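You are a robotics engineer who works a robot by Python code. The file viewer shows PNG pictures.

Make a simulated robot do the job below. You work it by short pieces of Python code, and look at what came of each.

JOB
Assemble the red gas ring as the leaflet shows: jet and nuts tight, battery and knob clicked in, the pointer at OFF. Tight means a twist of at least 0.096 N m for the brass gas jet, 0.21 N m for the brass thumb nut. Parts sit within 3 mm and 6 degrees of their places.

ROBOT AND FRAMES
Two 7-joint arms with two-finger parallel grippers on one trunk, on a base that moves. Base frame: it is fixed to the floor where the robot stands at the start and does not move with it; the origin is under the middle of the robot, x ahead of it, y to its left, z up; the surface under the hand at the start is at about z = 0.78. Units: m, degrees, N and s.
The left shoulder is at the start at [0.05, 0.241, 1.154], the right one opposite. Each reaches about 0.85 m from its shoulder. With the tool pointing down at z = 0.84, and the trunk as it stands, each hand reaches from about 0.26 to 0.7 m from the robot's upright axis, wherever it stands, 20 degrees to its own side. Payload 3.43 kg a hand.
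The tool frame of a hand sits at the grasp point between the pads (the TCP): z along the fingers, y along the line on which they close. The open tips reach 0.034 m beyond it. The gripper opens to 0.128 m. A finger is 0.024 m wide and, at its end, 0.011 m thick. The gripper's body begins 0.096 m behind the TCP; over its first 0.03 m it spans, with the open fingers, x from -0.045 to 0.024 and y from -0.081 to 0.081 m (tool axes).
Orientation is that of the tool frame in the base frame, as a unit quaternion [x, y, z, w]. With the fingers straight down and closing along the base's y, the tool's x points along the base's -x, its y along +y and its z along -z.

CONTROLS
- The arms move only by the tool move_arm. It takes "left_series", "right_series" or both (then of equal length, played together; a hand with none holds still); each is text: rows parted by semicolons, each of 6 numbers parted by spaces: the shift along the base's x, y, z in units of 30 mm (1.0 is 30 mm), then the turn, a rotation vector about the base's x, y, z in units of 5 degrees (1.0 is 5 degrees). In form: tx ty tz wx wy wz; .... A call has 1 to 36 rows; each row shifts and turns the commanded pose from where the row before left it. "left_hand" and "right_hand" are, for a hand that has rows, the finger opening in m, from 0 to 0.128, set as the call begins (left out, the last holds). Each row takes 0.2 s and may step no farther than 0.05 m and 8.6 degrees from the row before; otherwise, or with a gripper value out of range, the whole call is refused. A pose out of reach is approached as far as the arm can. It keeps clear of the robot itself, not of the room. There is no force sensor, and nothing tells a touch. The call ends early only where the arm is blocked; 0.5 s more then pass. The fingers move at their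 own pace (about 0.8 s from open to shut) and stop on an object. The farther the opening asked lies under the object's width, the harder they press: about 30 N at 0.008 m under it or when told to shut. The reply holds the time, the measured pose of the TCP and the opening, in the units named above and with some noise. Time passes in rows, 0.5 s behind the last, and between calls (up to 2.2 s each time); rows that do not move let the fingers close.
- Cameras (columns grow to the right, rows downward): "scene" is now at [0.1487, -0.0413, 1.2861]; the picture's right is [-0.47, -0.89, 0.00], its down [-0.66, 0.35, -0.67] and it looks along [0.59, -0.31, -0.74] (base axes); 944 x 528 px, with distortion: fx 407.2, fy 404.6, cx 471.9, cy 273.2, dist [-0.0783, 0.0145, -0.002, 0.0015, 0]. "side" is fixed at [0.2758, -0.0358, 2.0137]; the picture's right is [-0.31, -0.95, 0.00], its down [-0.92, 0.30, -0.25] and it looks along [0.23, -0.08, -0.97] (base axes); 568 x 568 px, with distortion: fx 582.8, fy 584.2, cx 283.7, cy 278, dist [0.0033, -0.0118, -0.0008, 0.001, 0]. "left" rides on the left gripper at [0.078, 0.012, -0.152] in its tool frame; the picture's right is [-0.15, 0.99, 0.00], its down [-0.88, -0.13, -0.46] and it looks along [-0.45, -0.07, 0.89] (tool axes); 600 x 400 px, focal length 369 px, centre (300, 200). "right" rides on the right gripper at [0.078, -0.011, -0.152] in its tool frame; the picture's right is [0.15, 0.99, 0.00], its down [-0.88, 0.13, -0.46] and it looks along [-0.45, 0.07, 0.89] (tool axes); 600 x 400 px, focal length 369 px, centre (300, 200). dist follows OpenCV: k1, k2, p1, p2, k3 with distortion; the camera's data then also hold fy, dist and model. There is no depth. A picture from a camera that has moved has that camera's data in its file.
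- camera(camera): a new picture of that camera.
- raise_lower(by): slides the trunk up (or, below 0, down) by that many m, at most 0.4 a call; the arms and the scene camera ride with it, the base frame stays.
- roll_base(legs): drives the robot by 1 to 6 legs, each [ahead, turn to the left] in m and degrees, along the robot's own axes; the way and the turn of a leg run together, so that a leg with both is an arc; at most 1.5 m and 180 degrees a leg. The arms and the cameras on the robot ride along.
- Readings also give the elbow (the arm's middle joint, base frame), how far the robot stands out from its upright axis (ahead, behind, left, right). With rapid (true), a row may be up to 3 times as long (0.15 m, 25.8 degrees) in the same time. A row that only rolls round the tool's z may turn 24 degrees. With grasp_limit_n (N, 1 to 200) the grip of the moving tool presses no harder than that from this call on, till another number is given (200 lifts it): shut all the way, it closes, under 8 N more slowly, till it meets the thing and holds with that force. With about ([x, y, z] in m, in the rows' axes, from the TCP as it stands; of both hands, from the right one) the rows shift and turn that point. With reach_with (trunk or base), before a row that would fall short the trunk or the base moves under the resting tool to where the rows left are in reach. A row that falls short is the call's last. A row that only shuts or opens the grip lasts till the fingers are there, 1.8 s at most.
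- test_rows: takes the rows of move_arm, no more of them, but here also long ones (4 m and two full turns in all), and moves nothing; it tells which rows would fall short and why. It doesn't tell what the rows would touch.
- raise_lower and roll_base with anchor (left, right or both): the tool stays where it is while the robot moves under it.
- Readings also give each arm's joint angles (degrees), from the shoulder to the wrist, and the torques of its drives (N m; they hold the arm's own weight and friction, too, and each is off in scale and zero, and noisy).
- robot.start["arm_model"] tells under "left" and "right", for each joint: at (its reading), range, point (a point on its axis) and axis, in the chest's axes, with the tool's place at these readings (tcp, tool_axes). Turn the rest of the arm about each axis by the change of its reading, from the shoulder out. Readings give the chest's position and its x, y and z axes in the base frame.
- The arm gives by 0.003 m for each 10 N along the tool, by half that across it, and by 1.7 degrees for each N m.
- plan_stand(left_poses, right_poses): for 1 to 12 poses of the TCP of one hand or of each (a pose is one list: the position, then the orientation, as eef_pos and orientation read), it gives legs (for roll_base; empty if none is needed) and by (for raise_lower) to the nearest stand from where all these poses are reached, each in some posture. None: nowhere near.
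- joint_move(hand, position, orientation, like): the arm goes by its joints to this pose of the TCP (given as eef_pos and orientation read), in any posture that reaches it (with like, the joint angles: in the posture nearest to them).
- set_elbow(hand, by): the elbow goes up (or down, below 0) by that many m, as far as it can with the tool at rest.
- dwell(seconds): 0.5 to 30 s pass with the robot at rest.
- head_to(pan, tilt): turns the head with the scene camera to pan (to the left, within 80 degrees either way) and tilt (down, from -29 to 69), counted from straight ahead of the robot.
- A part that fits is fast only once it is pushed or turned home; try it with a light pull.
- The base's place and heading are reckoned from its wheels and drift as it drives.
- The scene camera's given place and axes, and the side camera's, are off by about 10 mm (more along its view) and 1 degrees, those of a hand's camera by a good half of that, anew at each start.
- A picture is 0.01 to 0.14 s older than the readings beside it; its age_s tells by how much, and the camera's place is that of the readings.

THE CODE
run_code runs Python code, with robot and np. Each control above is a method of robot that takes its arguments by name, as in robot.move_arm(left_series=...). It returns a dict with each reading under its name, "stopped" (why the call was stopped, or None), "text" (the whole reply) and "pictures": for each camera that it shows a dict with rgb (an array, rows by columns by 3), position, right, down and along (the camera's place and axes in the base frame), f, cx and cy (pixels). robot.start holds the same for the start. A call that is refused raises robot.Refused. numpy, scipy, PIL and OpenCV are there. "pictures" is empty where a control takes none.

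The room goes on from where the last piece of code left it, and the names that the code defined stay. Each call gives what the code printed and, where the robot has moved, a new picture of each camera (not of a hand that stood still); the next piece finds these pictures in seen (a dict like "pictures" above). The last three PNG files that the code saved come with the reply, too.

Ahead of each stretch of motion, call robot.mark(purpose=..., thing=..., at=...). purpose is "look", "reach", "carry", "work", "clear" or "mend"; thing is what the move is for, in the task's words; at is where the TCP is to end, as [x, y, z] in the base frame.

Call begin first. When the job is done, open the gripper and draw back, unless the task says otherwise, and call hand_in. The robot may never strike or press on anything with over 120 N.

Request:
begin()

```text
The code runs in /workdir/runs/start0.
time: 0.0
left_eef_pos: [0.4402, -0.0117, 1.0448]
left_orientation: [0.0, 1.0, 0.0, 0.0]
left_finger_gap: 0.1281
left_joint angles: [108.1, 9.2, -90.0, 83.4, -72.5, 94.9, -105.1]
left_joint torques: [20.15, 1.99, 5.76, -1.96, -0.16, 0.13, -0.16]
left_elbow: [0.3452, 0.2738, 1.2482]
right_eef_pos: [0.3461, -0.3725, 1.0483]
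right_orientation: [0.001, 1.0, 0.0, 0.0]
right_finger_gap: 0.128
right_joint angles: [-10.3, 111.2, 24.2, 117.9, -65.5, 91.3, -145.3]
right_joint torques: [7.19, 7.85, 6.26, -2.14, 0.04, 0.05, 0.04]
right_elbow: [0.0873, -0.5281, 1.2699]
trunk travel left (down, up): [-0.325, 0.076]
robot x, y, heading: [-0.0048, -0.0015, 0.4]
stands out: [0.485, 0.28, 0.326, 0.599]
chest position: [0.0002, -0.0006, 1.155]
chest axes: [[1.0, 0.0, 0.0], [0.0, 1.0, 0.0], [0.0, 0.0, 1.0]]
head pan, tilt: [-27.7, 48.0]
at 0 s; pictures: scene, right, left, side
```

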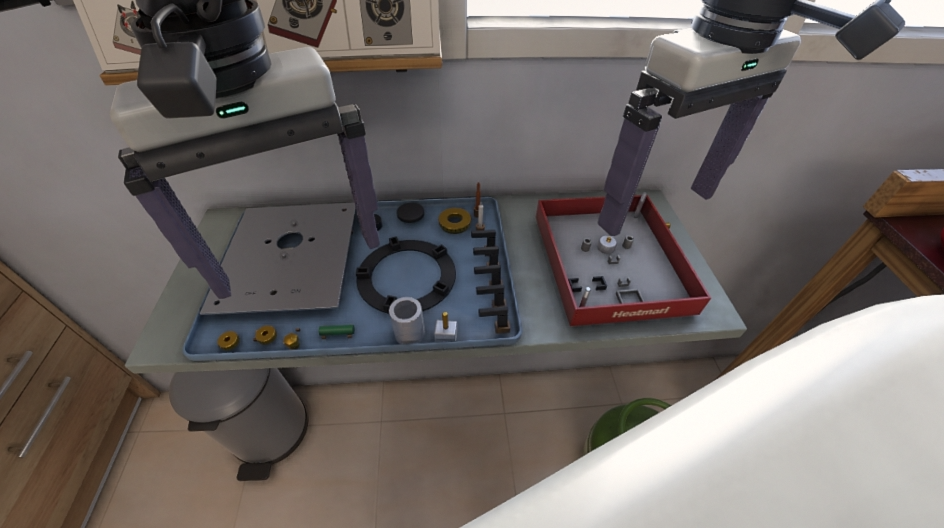

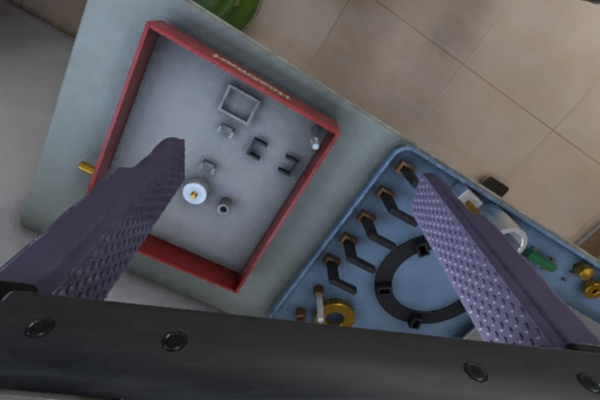

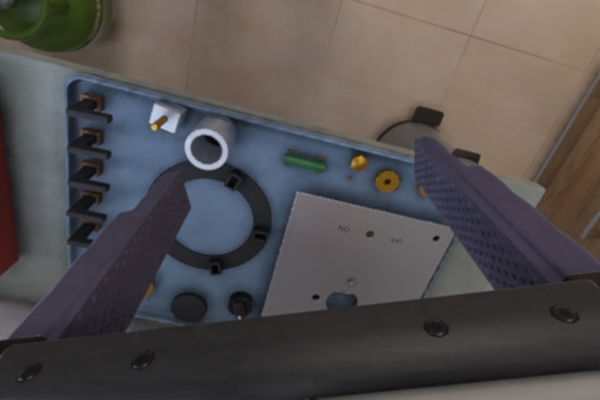

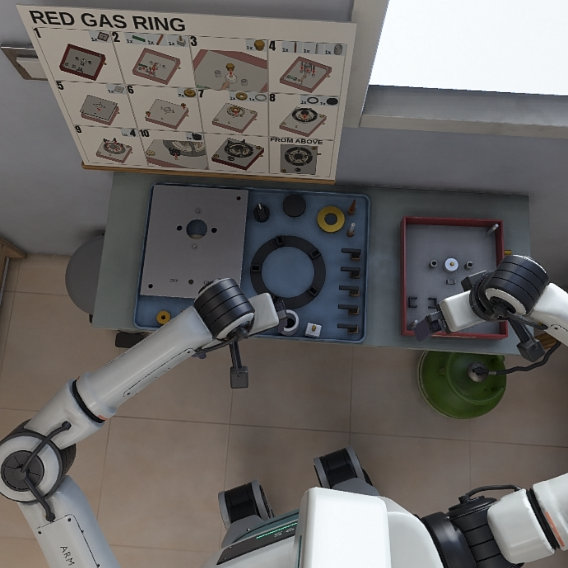

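```python
import os, json
from PIL import Image
print(os.getcwd())
print(robot.start.keys())
print(robot.start['text'])
print(robot.start['arm_model'])
P=robot.start['pictures']
for k,v in P.items():
    print(k,{a:(b.shape if a=='rgb' else b) for a,b in v.items()})
def crop(pic,box,scale,name):
    im=Image.fromarray(pic['rgb'] if isinstance(pic,dict) else pic).crop(box)
    im=im.resize((int(im.width*scale),int(im.height*scale)),Image.LANCZOS); im.save(name); return im
crop(P['side'],(10,0,370,190),4,'a.png')
crop(P['side'],(110,170,550,360),3.5,'b.png')
```

```text
/workdir/runs/start0
dict_keys(['stopped', 'text', 'time', 'left_eef_pos', 'left_orientation', 'left_finger_gap', 'left_joint angles', 'left_joint torques', 'left_elbow', 'right_eef_pos', 'right_orientation', 'right_finger_gap', 'right_joint angles', 'right_joint torques', 'right_elbow', 'trunk travel left (down, up)', 'robot x, y, heading', 'stands out', 'chest position', 'chest axes', 'head pan, tilt', 'pictures', 'arm_model'])
time: 0.0
left_eef_pos: [0.4402, -0.0117, 1.0448]
left_orientation: [0.0, 1.0, 0.0, 0.0]
left_finger_gap: 0.1281
left_joint angles: [108.1, 9.2, -90.0, 83.4, -72.5, 94.9, -105.1]
left_joint torques: [20.15, 1.99, 5.76, -1.96, -0.16, 0.13, -0.16]
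left_elbow: [0.3452, 0.2738, 1.2482]
right_eef_pos: [0.3461, -0.3725, 1.0483]
right_orientation: [0.001, 1.0, 0.0, 0.0]
right_finger_gap: 0.128
right_joint angles: [-10.3, 111.2, 24.2, 117.9, -65.5, 91.3, -145.3]
right_joint torques: [7.19, 7.85, 6.26, -2.14, 0.04, 0.05, 0.04]
right_elbow: [0.0873, -0.5281, 1.2699]
trunk travel left (down, up): [-0.325, 0.076]
robot x, y, heading: [-0.0048, -0.0015, 0.4]
stands out: [0.485, 0.28, 0.326, 0.599]
chest position: [0.0002, -0.0006, 1.155]
chest axes: [[1.0, 0.0, 0.0], [0.0, 1.0, 0.0], [0.0, 0.0, 1.0]]
head pan, tilt: [-27.7, 48.0]
{'left': {'at': [108.13, 9.22, -89.95, 83.35, -72.55, 94.92, -105.12], 'range': [[-66.0, 170.0], [-23.0, 147.0], [-147.0, 147.0], [2.0, 144.0], [-164.0, 164.0], [-115.0, 115.0], [-172.0, 172.0]], 'point': [[0.05, 0.1767, 0.0], [0.05, 0.2411, 0.0], [0.1372, 0.2561, 0.0286], [0.3438, 0.2711, 0.0962], [0.3871, 0.1842, 0.1105], [0.44, -0.012, 0.128], [0.44, -0.012, 0.073]], 'axis': [[0.0, -1.0, 0.0], [-0.3112, 0.0, 0.9504], [-0.9381, -0.1602, -0.3071], [0.3113, -0.0008, -0.9503], [-0.2596, 0.9619, -0.0859], [0.9654, 0.2606, 0.0004], [-0.0005, 0.0001, 1.0]], 'slides': [False, False, False, False, False, False, False], 'tcp': [0.4401, -0.012, -0.108], 'tool_axes': [[-1.0, 0.0002, -0.0005], [0.0002, 1.0, -0.0001], [0.0005, -0.0001, -1.0]]}, 'right': {'at': [-10.26, 111.24, 24.25, 117.89, -65.47, 91.28, -145.32], 'range': [[-66.0, 170.0], [-23.0, 147.0], [-147.0, 147.0], [2.0, 144.0], [-164.0, 164.0], [-115.0, 115.0], [-172.0, 172.0]], 'point': [[0.05, -0.1768, 0.0], [0.05, -0.2412, 0.0], [0.056, -0.3278, 0.0332], [0.0893, -0.5271, 0.1148], [0.1785, -0.4877, 0.1253], [0.3464, -0.372, 0.1299], [0.3464, -0.372, 0.0749]], 'axis': [[0.0, -1.0, 0.0], [-0.984, 0.0, 0.1781], [0.0645, -0.9321, 0.3565], [-0.2527, 0.3304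, 0.9094], [0.8231, 0.5674, 0.0226], [-0.5676, 0.8233, -0.0003], [0.0005, 0.0, -1.0]], 'slides': [False, False, False, False, False, False, False], 'tcp': [0.3465, -0.372, -0.1061], 'tool_axes': [[-1.0, 0.0017, -0.0005], [0.0017, 1.0, 0.0], [0.0005, 0.0, -1.0]]}}
scene {'position': array([ 0.1487, -0.0413,  1.2861]), 'right': array([-0.4653, -0.8852,  0.    ]), 'down': array([-0.6577,  0.3457, -0.6693]), 'along': array([ 0.5924, -0.3114, -0.743 ]), 'f': 407.2, 'cx': 471.9, 'cy': 273.2, 'fy': 404.6, 'dist': array([-0.0783,  0.0145, -0.002 ,  0.0015,  0.    ]), 'model': 'radial', 'age_s': 0.043, 'rgb': (528, 944, 3)}
right {'position': array([ 0.2694, -0.3844,  1.1986]), 'right': array([-1.448e-01,  9.895e-01,  4.000e-04]), 'down': array([0.8806, 0.1286, 0.456 ]), 'along': array([ 0.4511,  0.0663, -0.8899]), 'f': 369.2, 'cx': 300.0, 'cy': 200.0, 'age_s': 0.053, 'rgb': (400, 600, 3)}
left {'position': array([3.6280e-01, 1.0000e-04, 1.1987e+00]), 'right': array([ 0.1471,  0.9891, -0.0013]), 'down': array([ 0.8806, -0.1304,  0.4556]), 'along': array([ 0.4505, -0.0682, -0.8902]), 'f': 369.2, 'cx': 300.0, 'cy': 200.0, 'age_s': 0.047, 'rgb': (400, 600, 3)}
side {'position': array([ 0.2758, -0.0358,  2.0137]), 'right': array([-0.3102, -0.9507,  0.    ]), 'down': array([-0.9216,  0.3008, -0.2453]), 'along': array([ 0.2332, -0.0761, -0.9694]), 'f': 582.8, 'cx': 283.7, 'cy': 278.0, 'fy': 584.2, 'dist': array([ 0.0033, -0.0118, -0.0008,  0.001 ,  0.    ]), 'model': 'radial', 'age_s': 0.036, 'rgb': (568, 568, 3)}
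at 0 s; pictures: a.png, b.png
```

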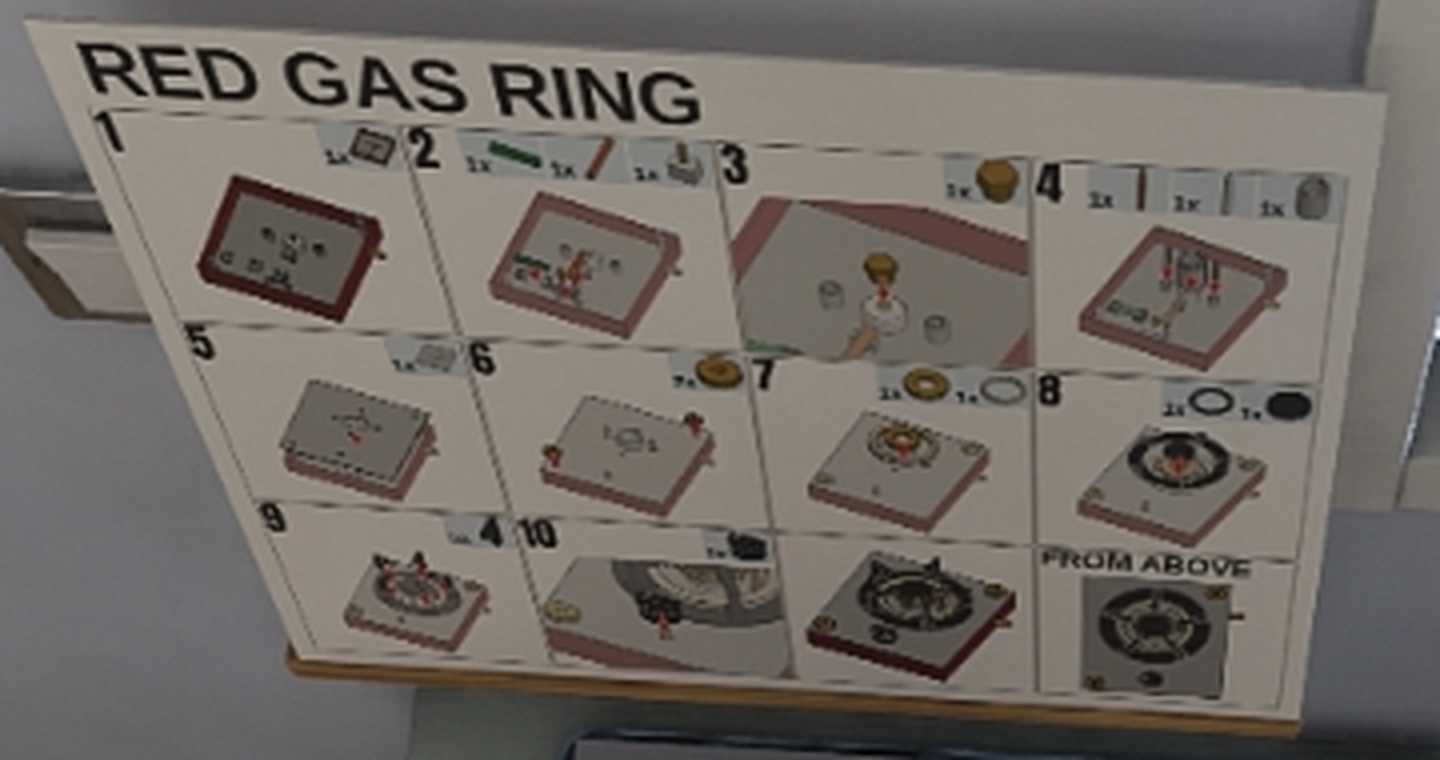

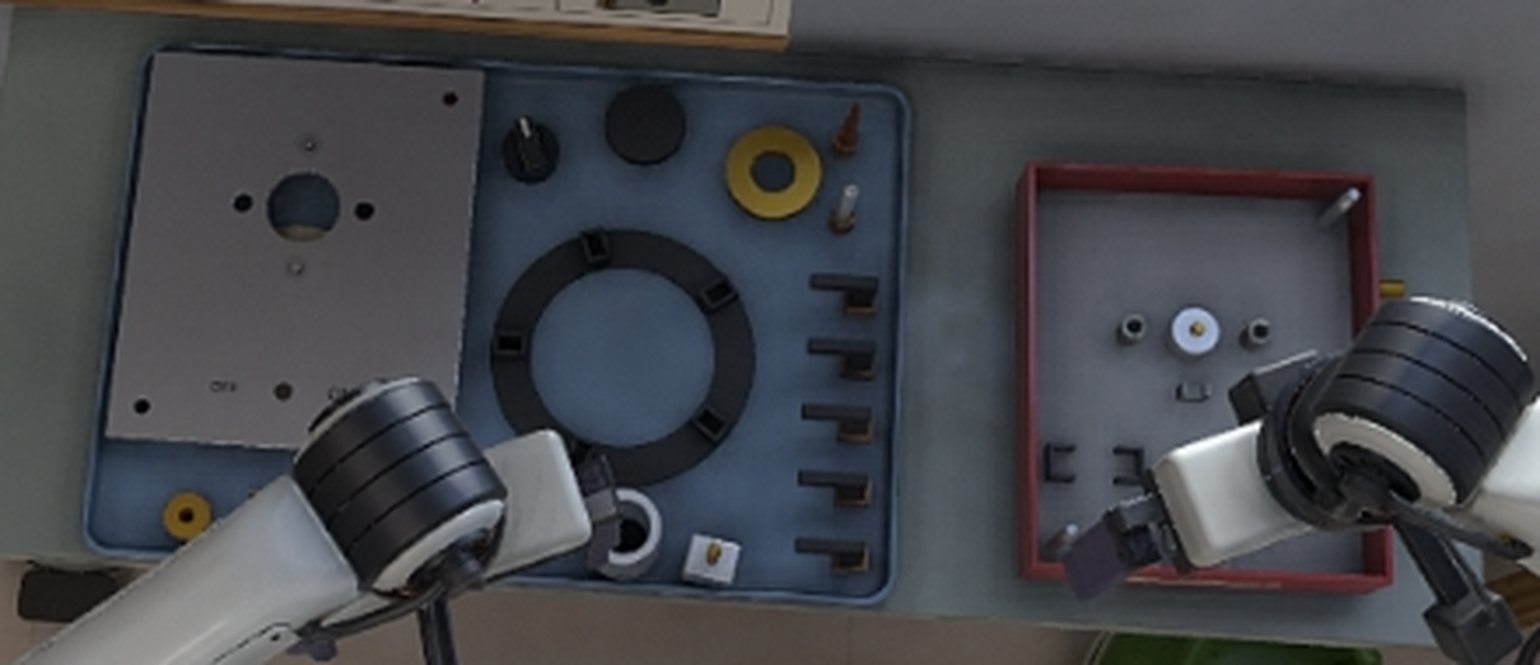

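```python
import cv2
from scipy.spatial.transform import Rotation as Rot
np.set_printoptions(precision=4,suppress=True,linewidth=160)
def KD(c):
    K=np.array([[c['f'],0,c['cx']],[0,c.get('fy',c['f']),c['cy']],[0,0,1.]])
    D=np.array(c.get('dist',np.zeros(5)),float)
    return K,D
def Rc(c):
    R=np.array([c['right'],c['down'],c['along']],float)
    u,s,vt=np.linalg.svd(R); return u@vt
def proj(c,p):
    p=np.atleast_2d(np.array(p,float)); K,D=KD(c)
    q=(p-c['position'])@Rc(c).T
    uv,_=cv2.projectPoints(q,np.zeros(3),np.zeros(3),K,D)
    return uv[:,0,:].squeeze()
def ray(c,uv):
    K,D=KD(c)
    n=cv2.undistortPointsIter(np.array(uv,float).reshape(-1,1,2),K,D,None,None,(3,50,1e-9))[:,0,:]
    d=np.c_[n,np.ones(len(n))]@Rc(c)
    return (d/np.linalg.norm(d,axis=1,keepdims=True)).squeeze()
def onz(c,uv,z):
    d=np.atleast_2d(ray(c,uv)); t=(z-c['position'][2])/d[:,2]
    return (c['position']+d*t[:,None]).squeeze()
def tri(*obs):
    A=np.zeros((3,3));b=np.zeros(3)
    for c,uv in obs:
        d=ray(c,uv);M=np.eye(3)-np.outer(d,d);A+=M;b+=M@c['position']
    p=np.linalg.solve(A,b)
    return p,[np.round(proj(c,p)-uv,1) for c,uv in obs]
def snap(name,n=6):
    ims=[]
    for i in range(n):
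        r=robot.camera(camera=name); c=r['pictures'][name]; ims.append(c['rgb'].astype(float))
    c=dict(c); c['rgb']=np.clip(np.mean(ims,0),0,255).round().astype(np.uint8); c['f32']=np.mean(ims,0)
    return c
S0={k:snap(k,8) for k in ['scene','side','left','right']}
print(robot.camera(camera='side')['text'])
def show(pic,box,scale,name,gamma=1.0,grid=0):
    a=pic['rgb'] if isinstance(pic,dict) else pic
    x0,y0,x1,y1=box
    a=a[y0:y1,x0:x1].astype(float)/255
    a=(np.clip(a,0,1)**gamma*255).astype(np.uint8)
    a=cv2.resize(a,None,fx=scale,fy=scale,interpolation=cv2.INTER_CUBIC)
    if grid:
        for x in range((x0//grid+1)*grid,x1,grid):
            X=int((x-x0+.5)*scale); cv2.line(a,(X,0),(X,8),(255,255,0),1); cv2.putText(a,str(x),(X-12,20),0,0.4,(255,255,0),1)
        for y in range((y0//grid+1)*grid,y1,grid):
            Y=int((y-y0+.5)*scale); cv2.line(a,(0,Y),(8,Y),(255,255,0),1); cv2.putText(a,str(y),(10,Y+4),0,0.4,(255,255,0),1)
    Image.fromarray(a).save(name)
show(S0['scene'],(170,170,530,370),4,'a.png',0.75,20)
show(S0['scene'],(520,170,760,350),6,'b.png',0.75,20)
show(S0['left'],(50,60,500,340),3,'c.png',0.75,20)
```

```text
taken
at 0 s; pictures: a.png, b.png, c.png
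```

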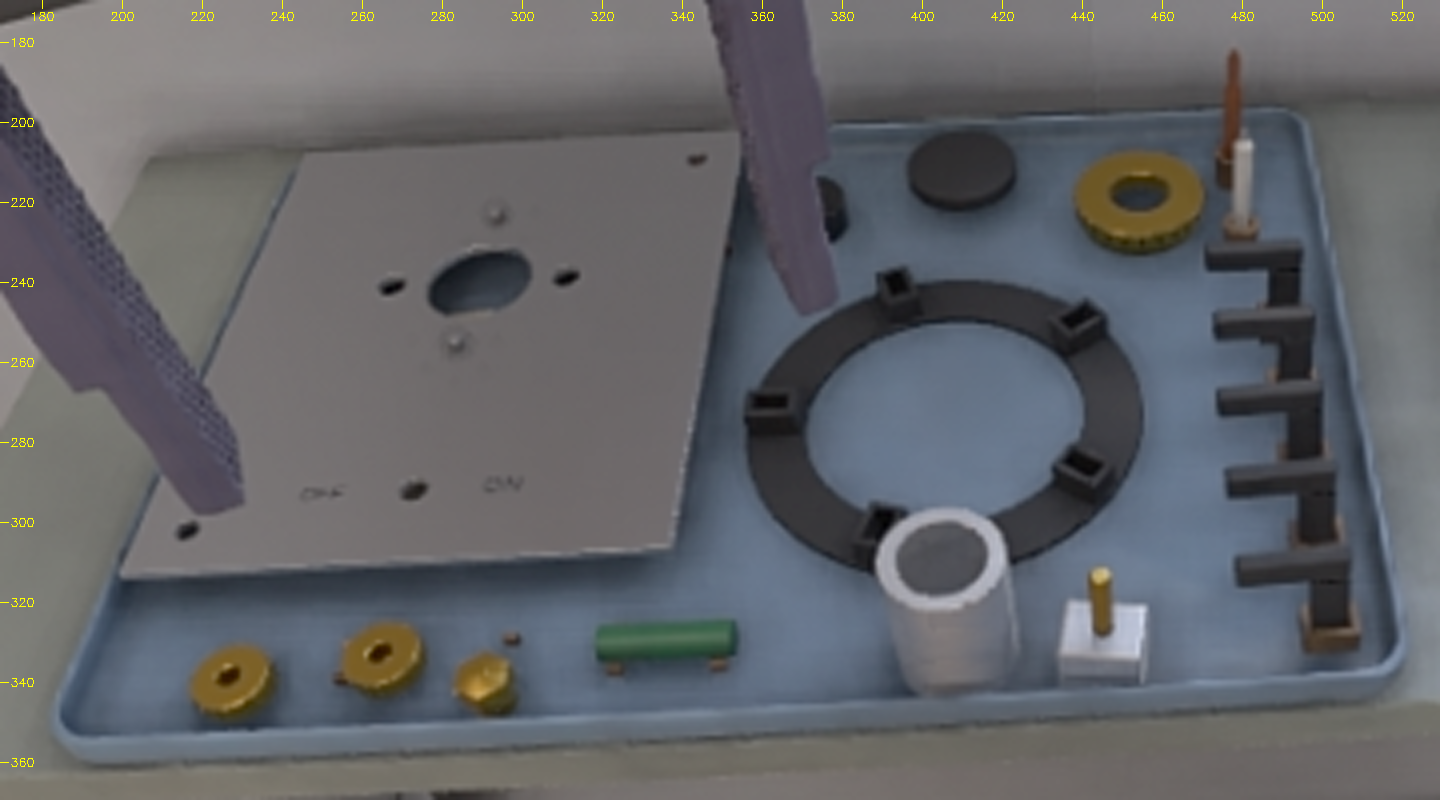

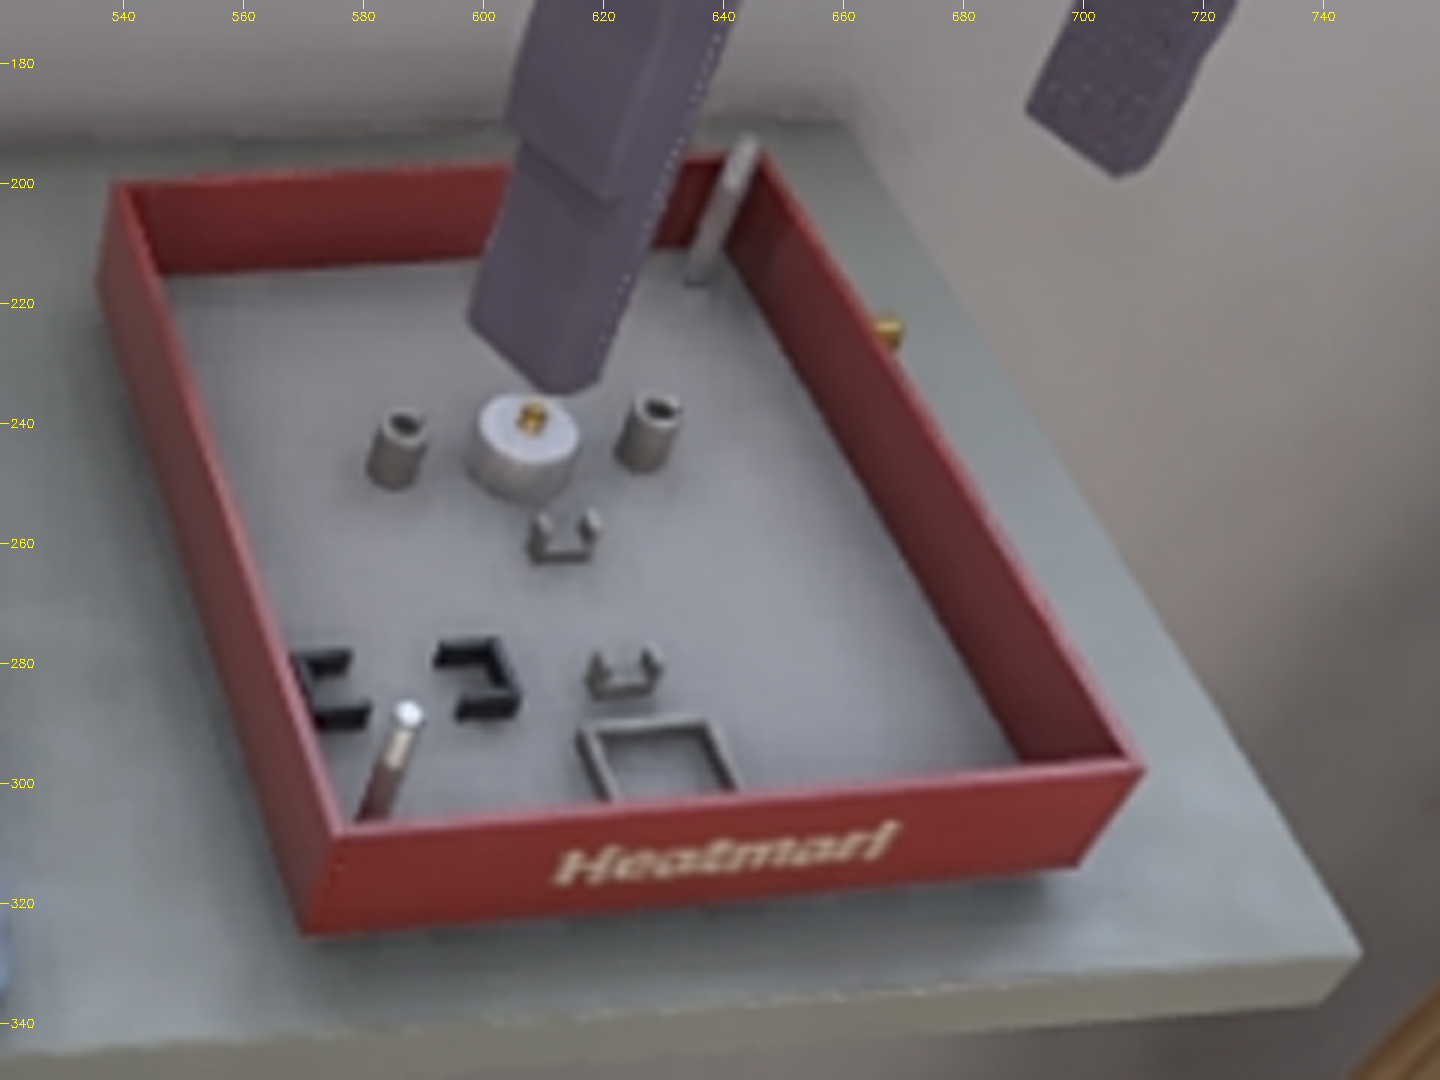

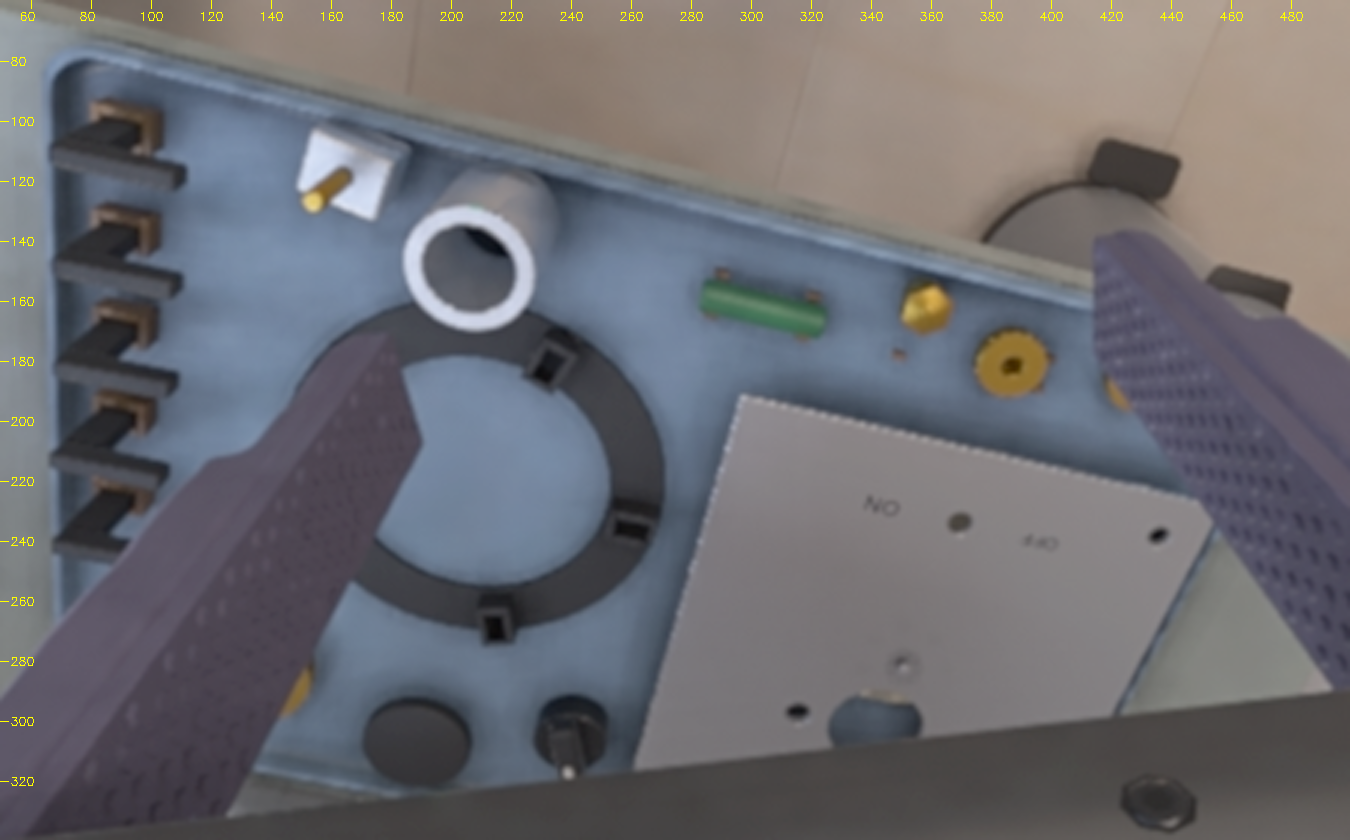

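```python
sc,sd=S0['scene'],S0['side']
print('rail L',tri((sc,(102,76)),(sd,(82,166))))
print('rail R',tri((sc,(443,62)),(sd,(335,181))))
for n,a,b in [('plate hole BR',(343.5,209),(238.3,198)),('plate hole FL',(216.3,302),(150.3,285.7)),('spindle hole',(272.7,292),(190.5,281.5)),('stud',(608.3,238.5),(451.7,263.5)),('boxBL',(538,200),(403.5,216.5)),('boxBR',(646.5,194),(502.5,220)),('boxFL',(575.5,308),(405,334.5)),('boxFR',(709,297),(507.5,336.5)),('valve top',(444.3,313),(313.5,327))]:
    print(n,tri((sc,a),(sd,b)))
# rectify leaflet
src=np.float32([[16.5,4.5],[357,24],[335,179],[83,163]])
W,H=1600,1130
M=cv2.getPerspectiveTransform(src,np.float32([[0,0],[W,0],[W,H],[0,H]]))
im=cv2.warpPerspective(sd['f32'].astype(np.float32),M,(W,H),flags=cv2.INTER_LANCZOS4)
im=np.clip(im/170,0,1)**0.9*255
Image.fromarray(im.astype(np.uint8)).save('a.png')
show(S0['right'],(60,0,450,330),3,'b.png',0.75,20)
show(S0['side'],(130,175,380,350),6,'c.png',0.7,20)
```

```text
rail L (array([0.7867, 0.1445, 1.107 ]), [array([-11.2,   2.4]), array([ 6.5, -3.3])])
rail R (array([ 0.6284, -0.2476,  1.0963]), [array([-4.1,  0.4]), array([3. , 0.1])])
plate hole BR (array([ 0.7623, -0.0966,  0.8252]), [array([-3.3,  0.8]), array([ 2.7, -0.6])])
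plate hole FL (array([0.6332, 0.1333, 0.8303]), [array([-5.6,  2.8]), array([ 3.5, -2.1])])
spindle hole (array([0.6148, 0.0523, 0.8301]), [array([-4.5,  2. ]), array([ 3. , -1.4])])
stud (array([ 0.4831, -0.4779,  0.8194]), [array([0.6, 0.1]), array([-0.5, -0.2])])
boxBL (array([ 0.6072, -0.4138,  0.8384]), [array([-0.5,  0. ]), array([0.4, 0.1])])
boxBR (array([ 0.5373, -0.6142,  0.8296]), [array([0.5, 0.1]), array([-0.4, -0.2])])
boxFL (array([ 0.3712, -0.3186,  0.8538]), [array([3. , 0.3]), array([-1.9, -0.7])])
boxFR (array([ 0.3059, -0.5236,  0.8268]), [array([3.3, 1. ]), array([-1.9, -1.5])])
valve top (array([ 0.4374, -0.152 ,  0.869 ]), [array([-1. ,  0.2]), array([ 0.6, -0. ])])
at 0 s; pictures: a.png, b.png, c.png
```

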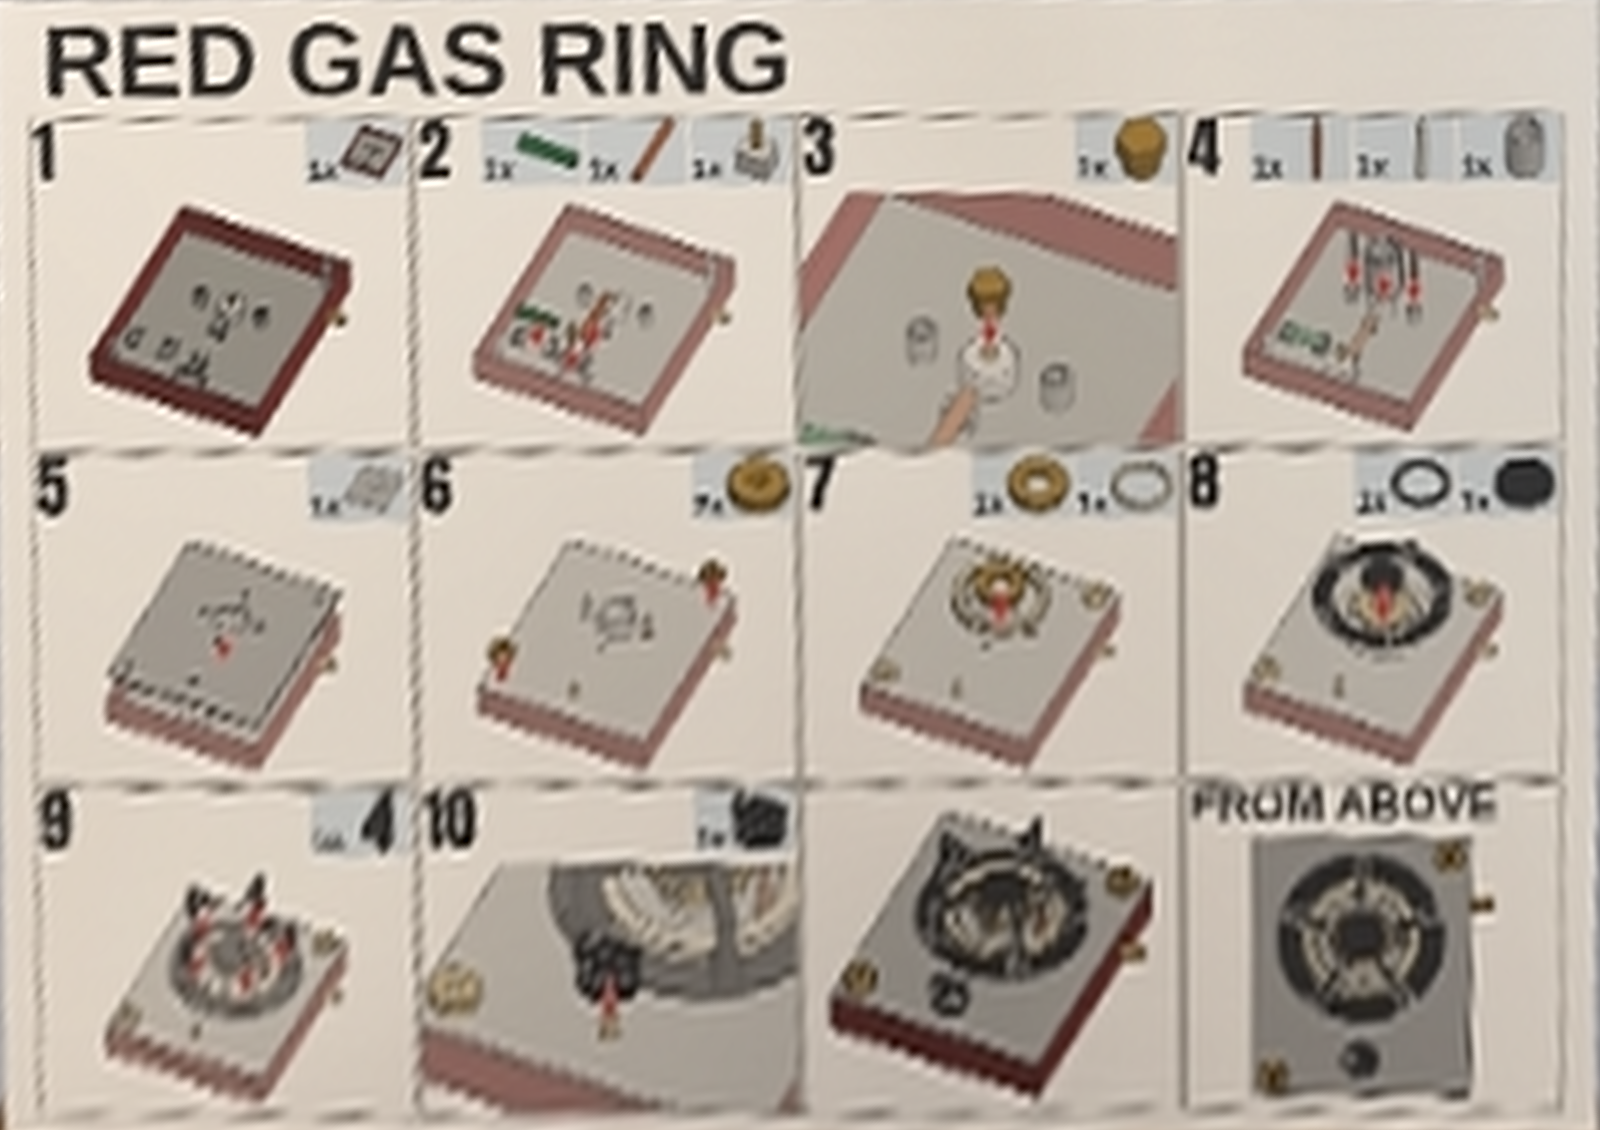

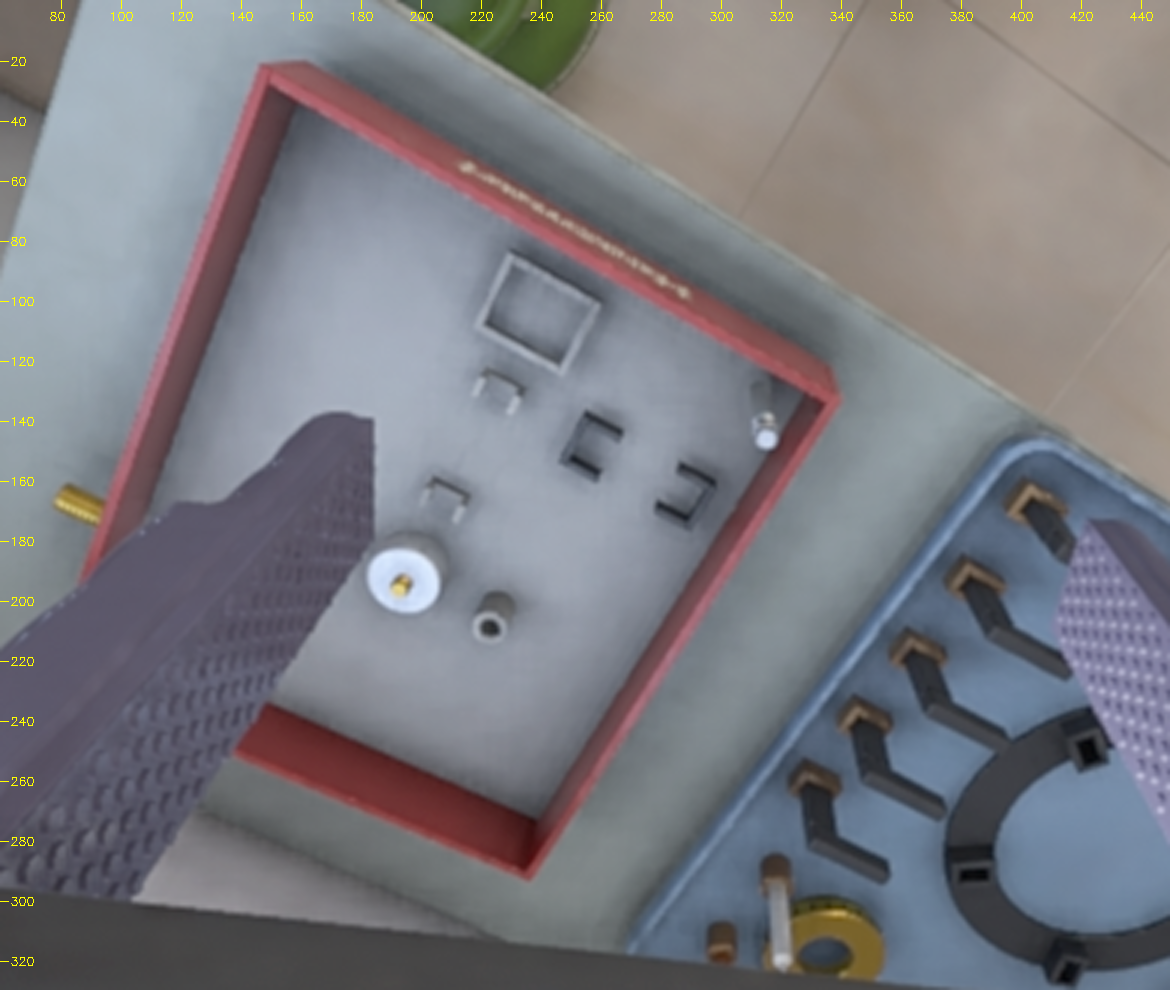

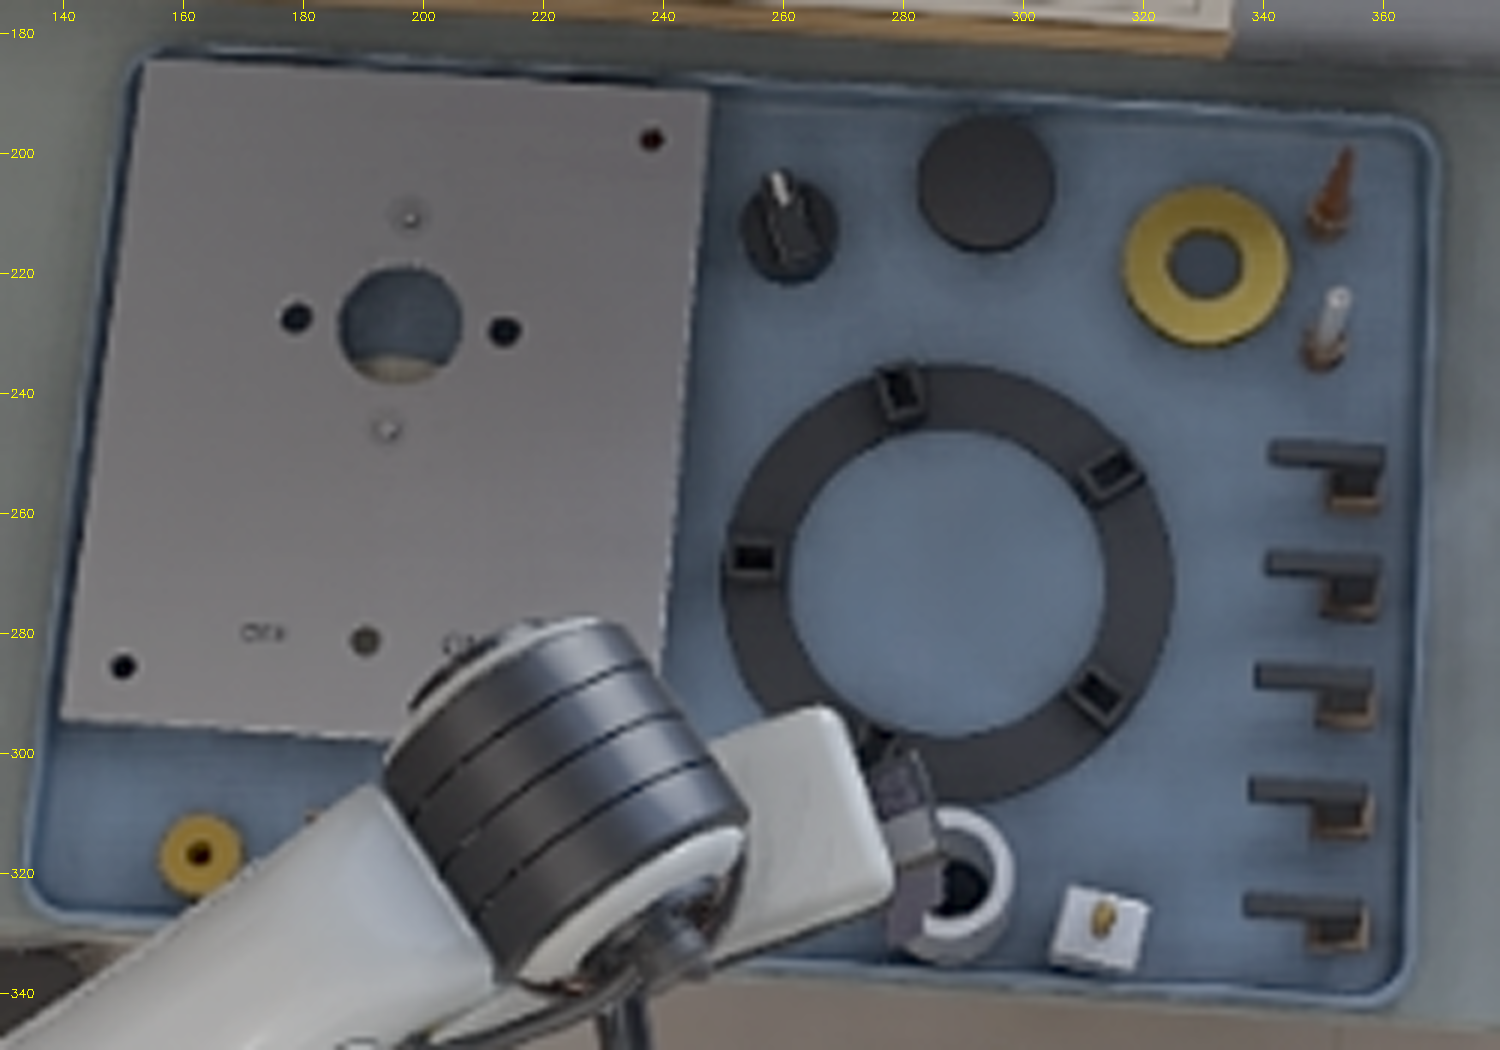

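```python
for i in range(5):
    r=robot.camera(camera='left'); c=r['pictures']['left']; print(c['position'],c['right'],c['down'],c['along'])
print(r.keys())
print([m for m in dir(robot) if not m.startswith('_')])
import time
S0={k:snap(k,16) for k in ['scene','side','left','right']}
def showf(pic,box,scale,name,gain=1.0,gamma=0.75,grid=20):
    a=pic['f32'] if 'f32' in pic else pic['rgb'].astype(float)
    show(np.clip(a*gain,0,255),box,scale,name,gamma,grid)
showf(S0['scene'],(190,195,370,330),8,'a.png',1.3)
showf(S0['left'],(250,130,470,330),7,'b.png',1.2)
showf(S0['scene'],(380,170,530,350),7,'c.png',1.3)
```

```text
[0.3628 0.0001 1.1987] [ 0.1471  0.9891 -0.0013] [ 0.8806 -0.1304  0.4556] [ 0.4505 -0.0682 -0.8902]
[0.3628 0.0001 1.1987] [ 0.1471  0.9891 -0.0013] [ 0.8806 -0.1304  0.4556] [ 0.4505 -0.0682 -0.8902]
[0.3628 0.0001 1.1987] [ 0.1471  0.9891 -0.0013] [ 0.8806 -0.1304  0.4556] [ 0.4505 -0.0682 -0.8902]
[0.3628 0.0001 1.1987] [ 0.1471  0.9891 -0.0013] [ 0.8806 -0.1304  0.4556] [ 0.4505 -0.0682 -0.8902]
[0.3628 0.0001 1.1987] [ 0.1471  0.9891 -0.0013] [ 0.8806 -0.1304  0.4556] [ 0.4505 -0.0682 -0.8902]
dict_keys(['stopped', 'text', 'taken', 'pictures'])
['Refused', 'start']
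at 0 s; pictures: a.png, b.png, c.png
```

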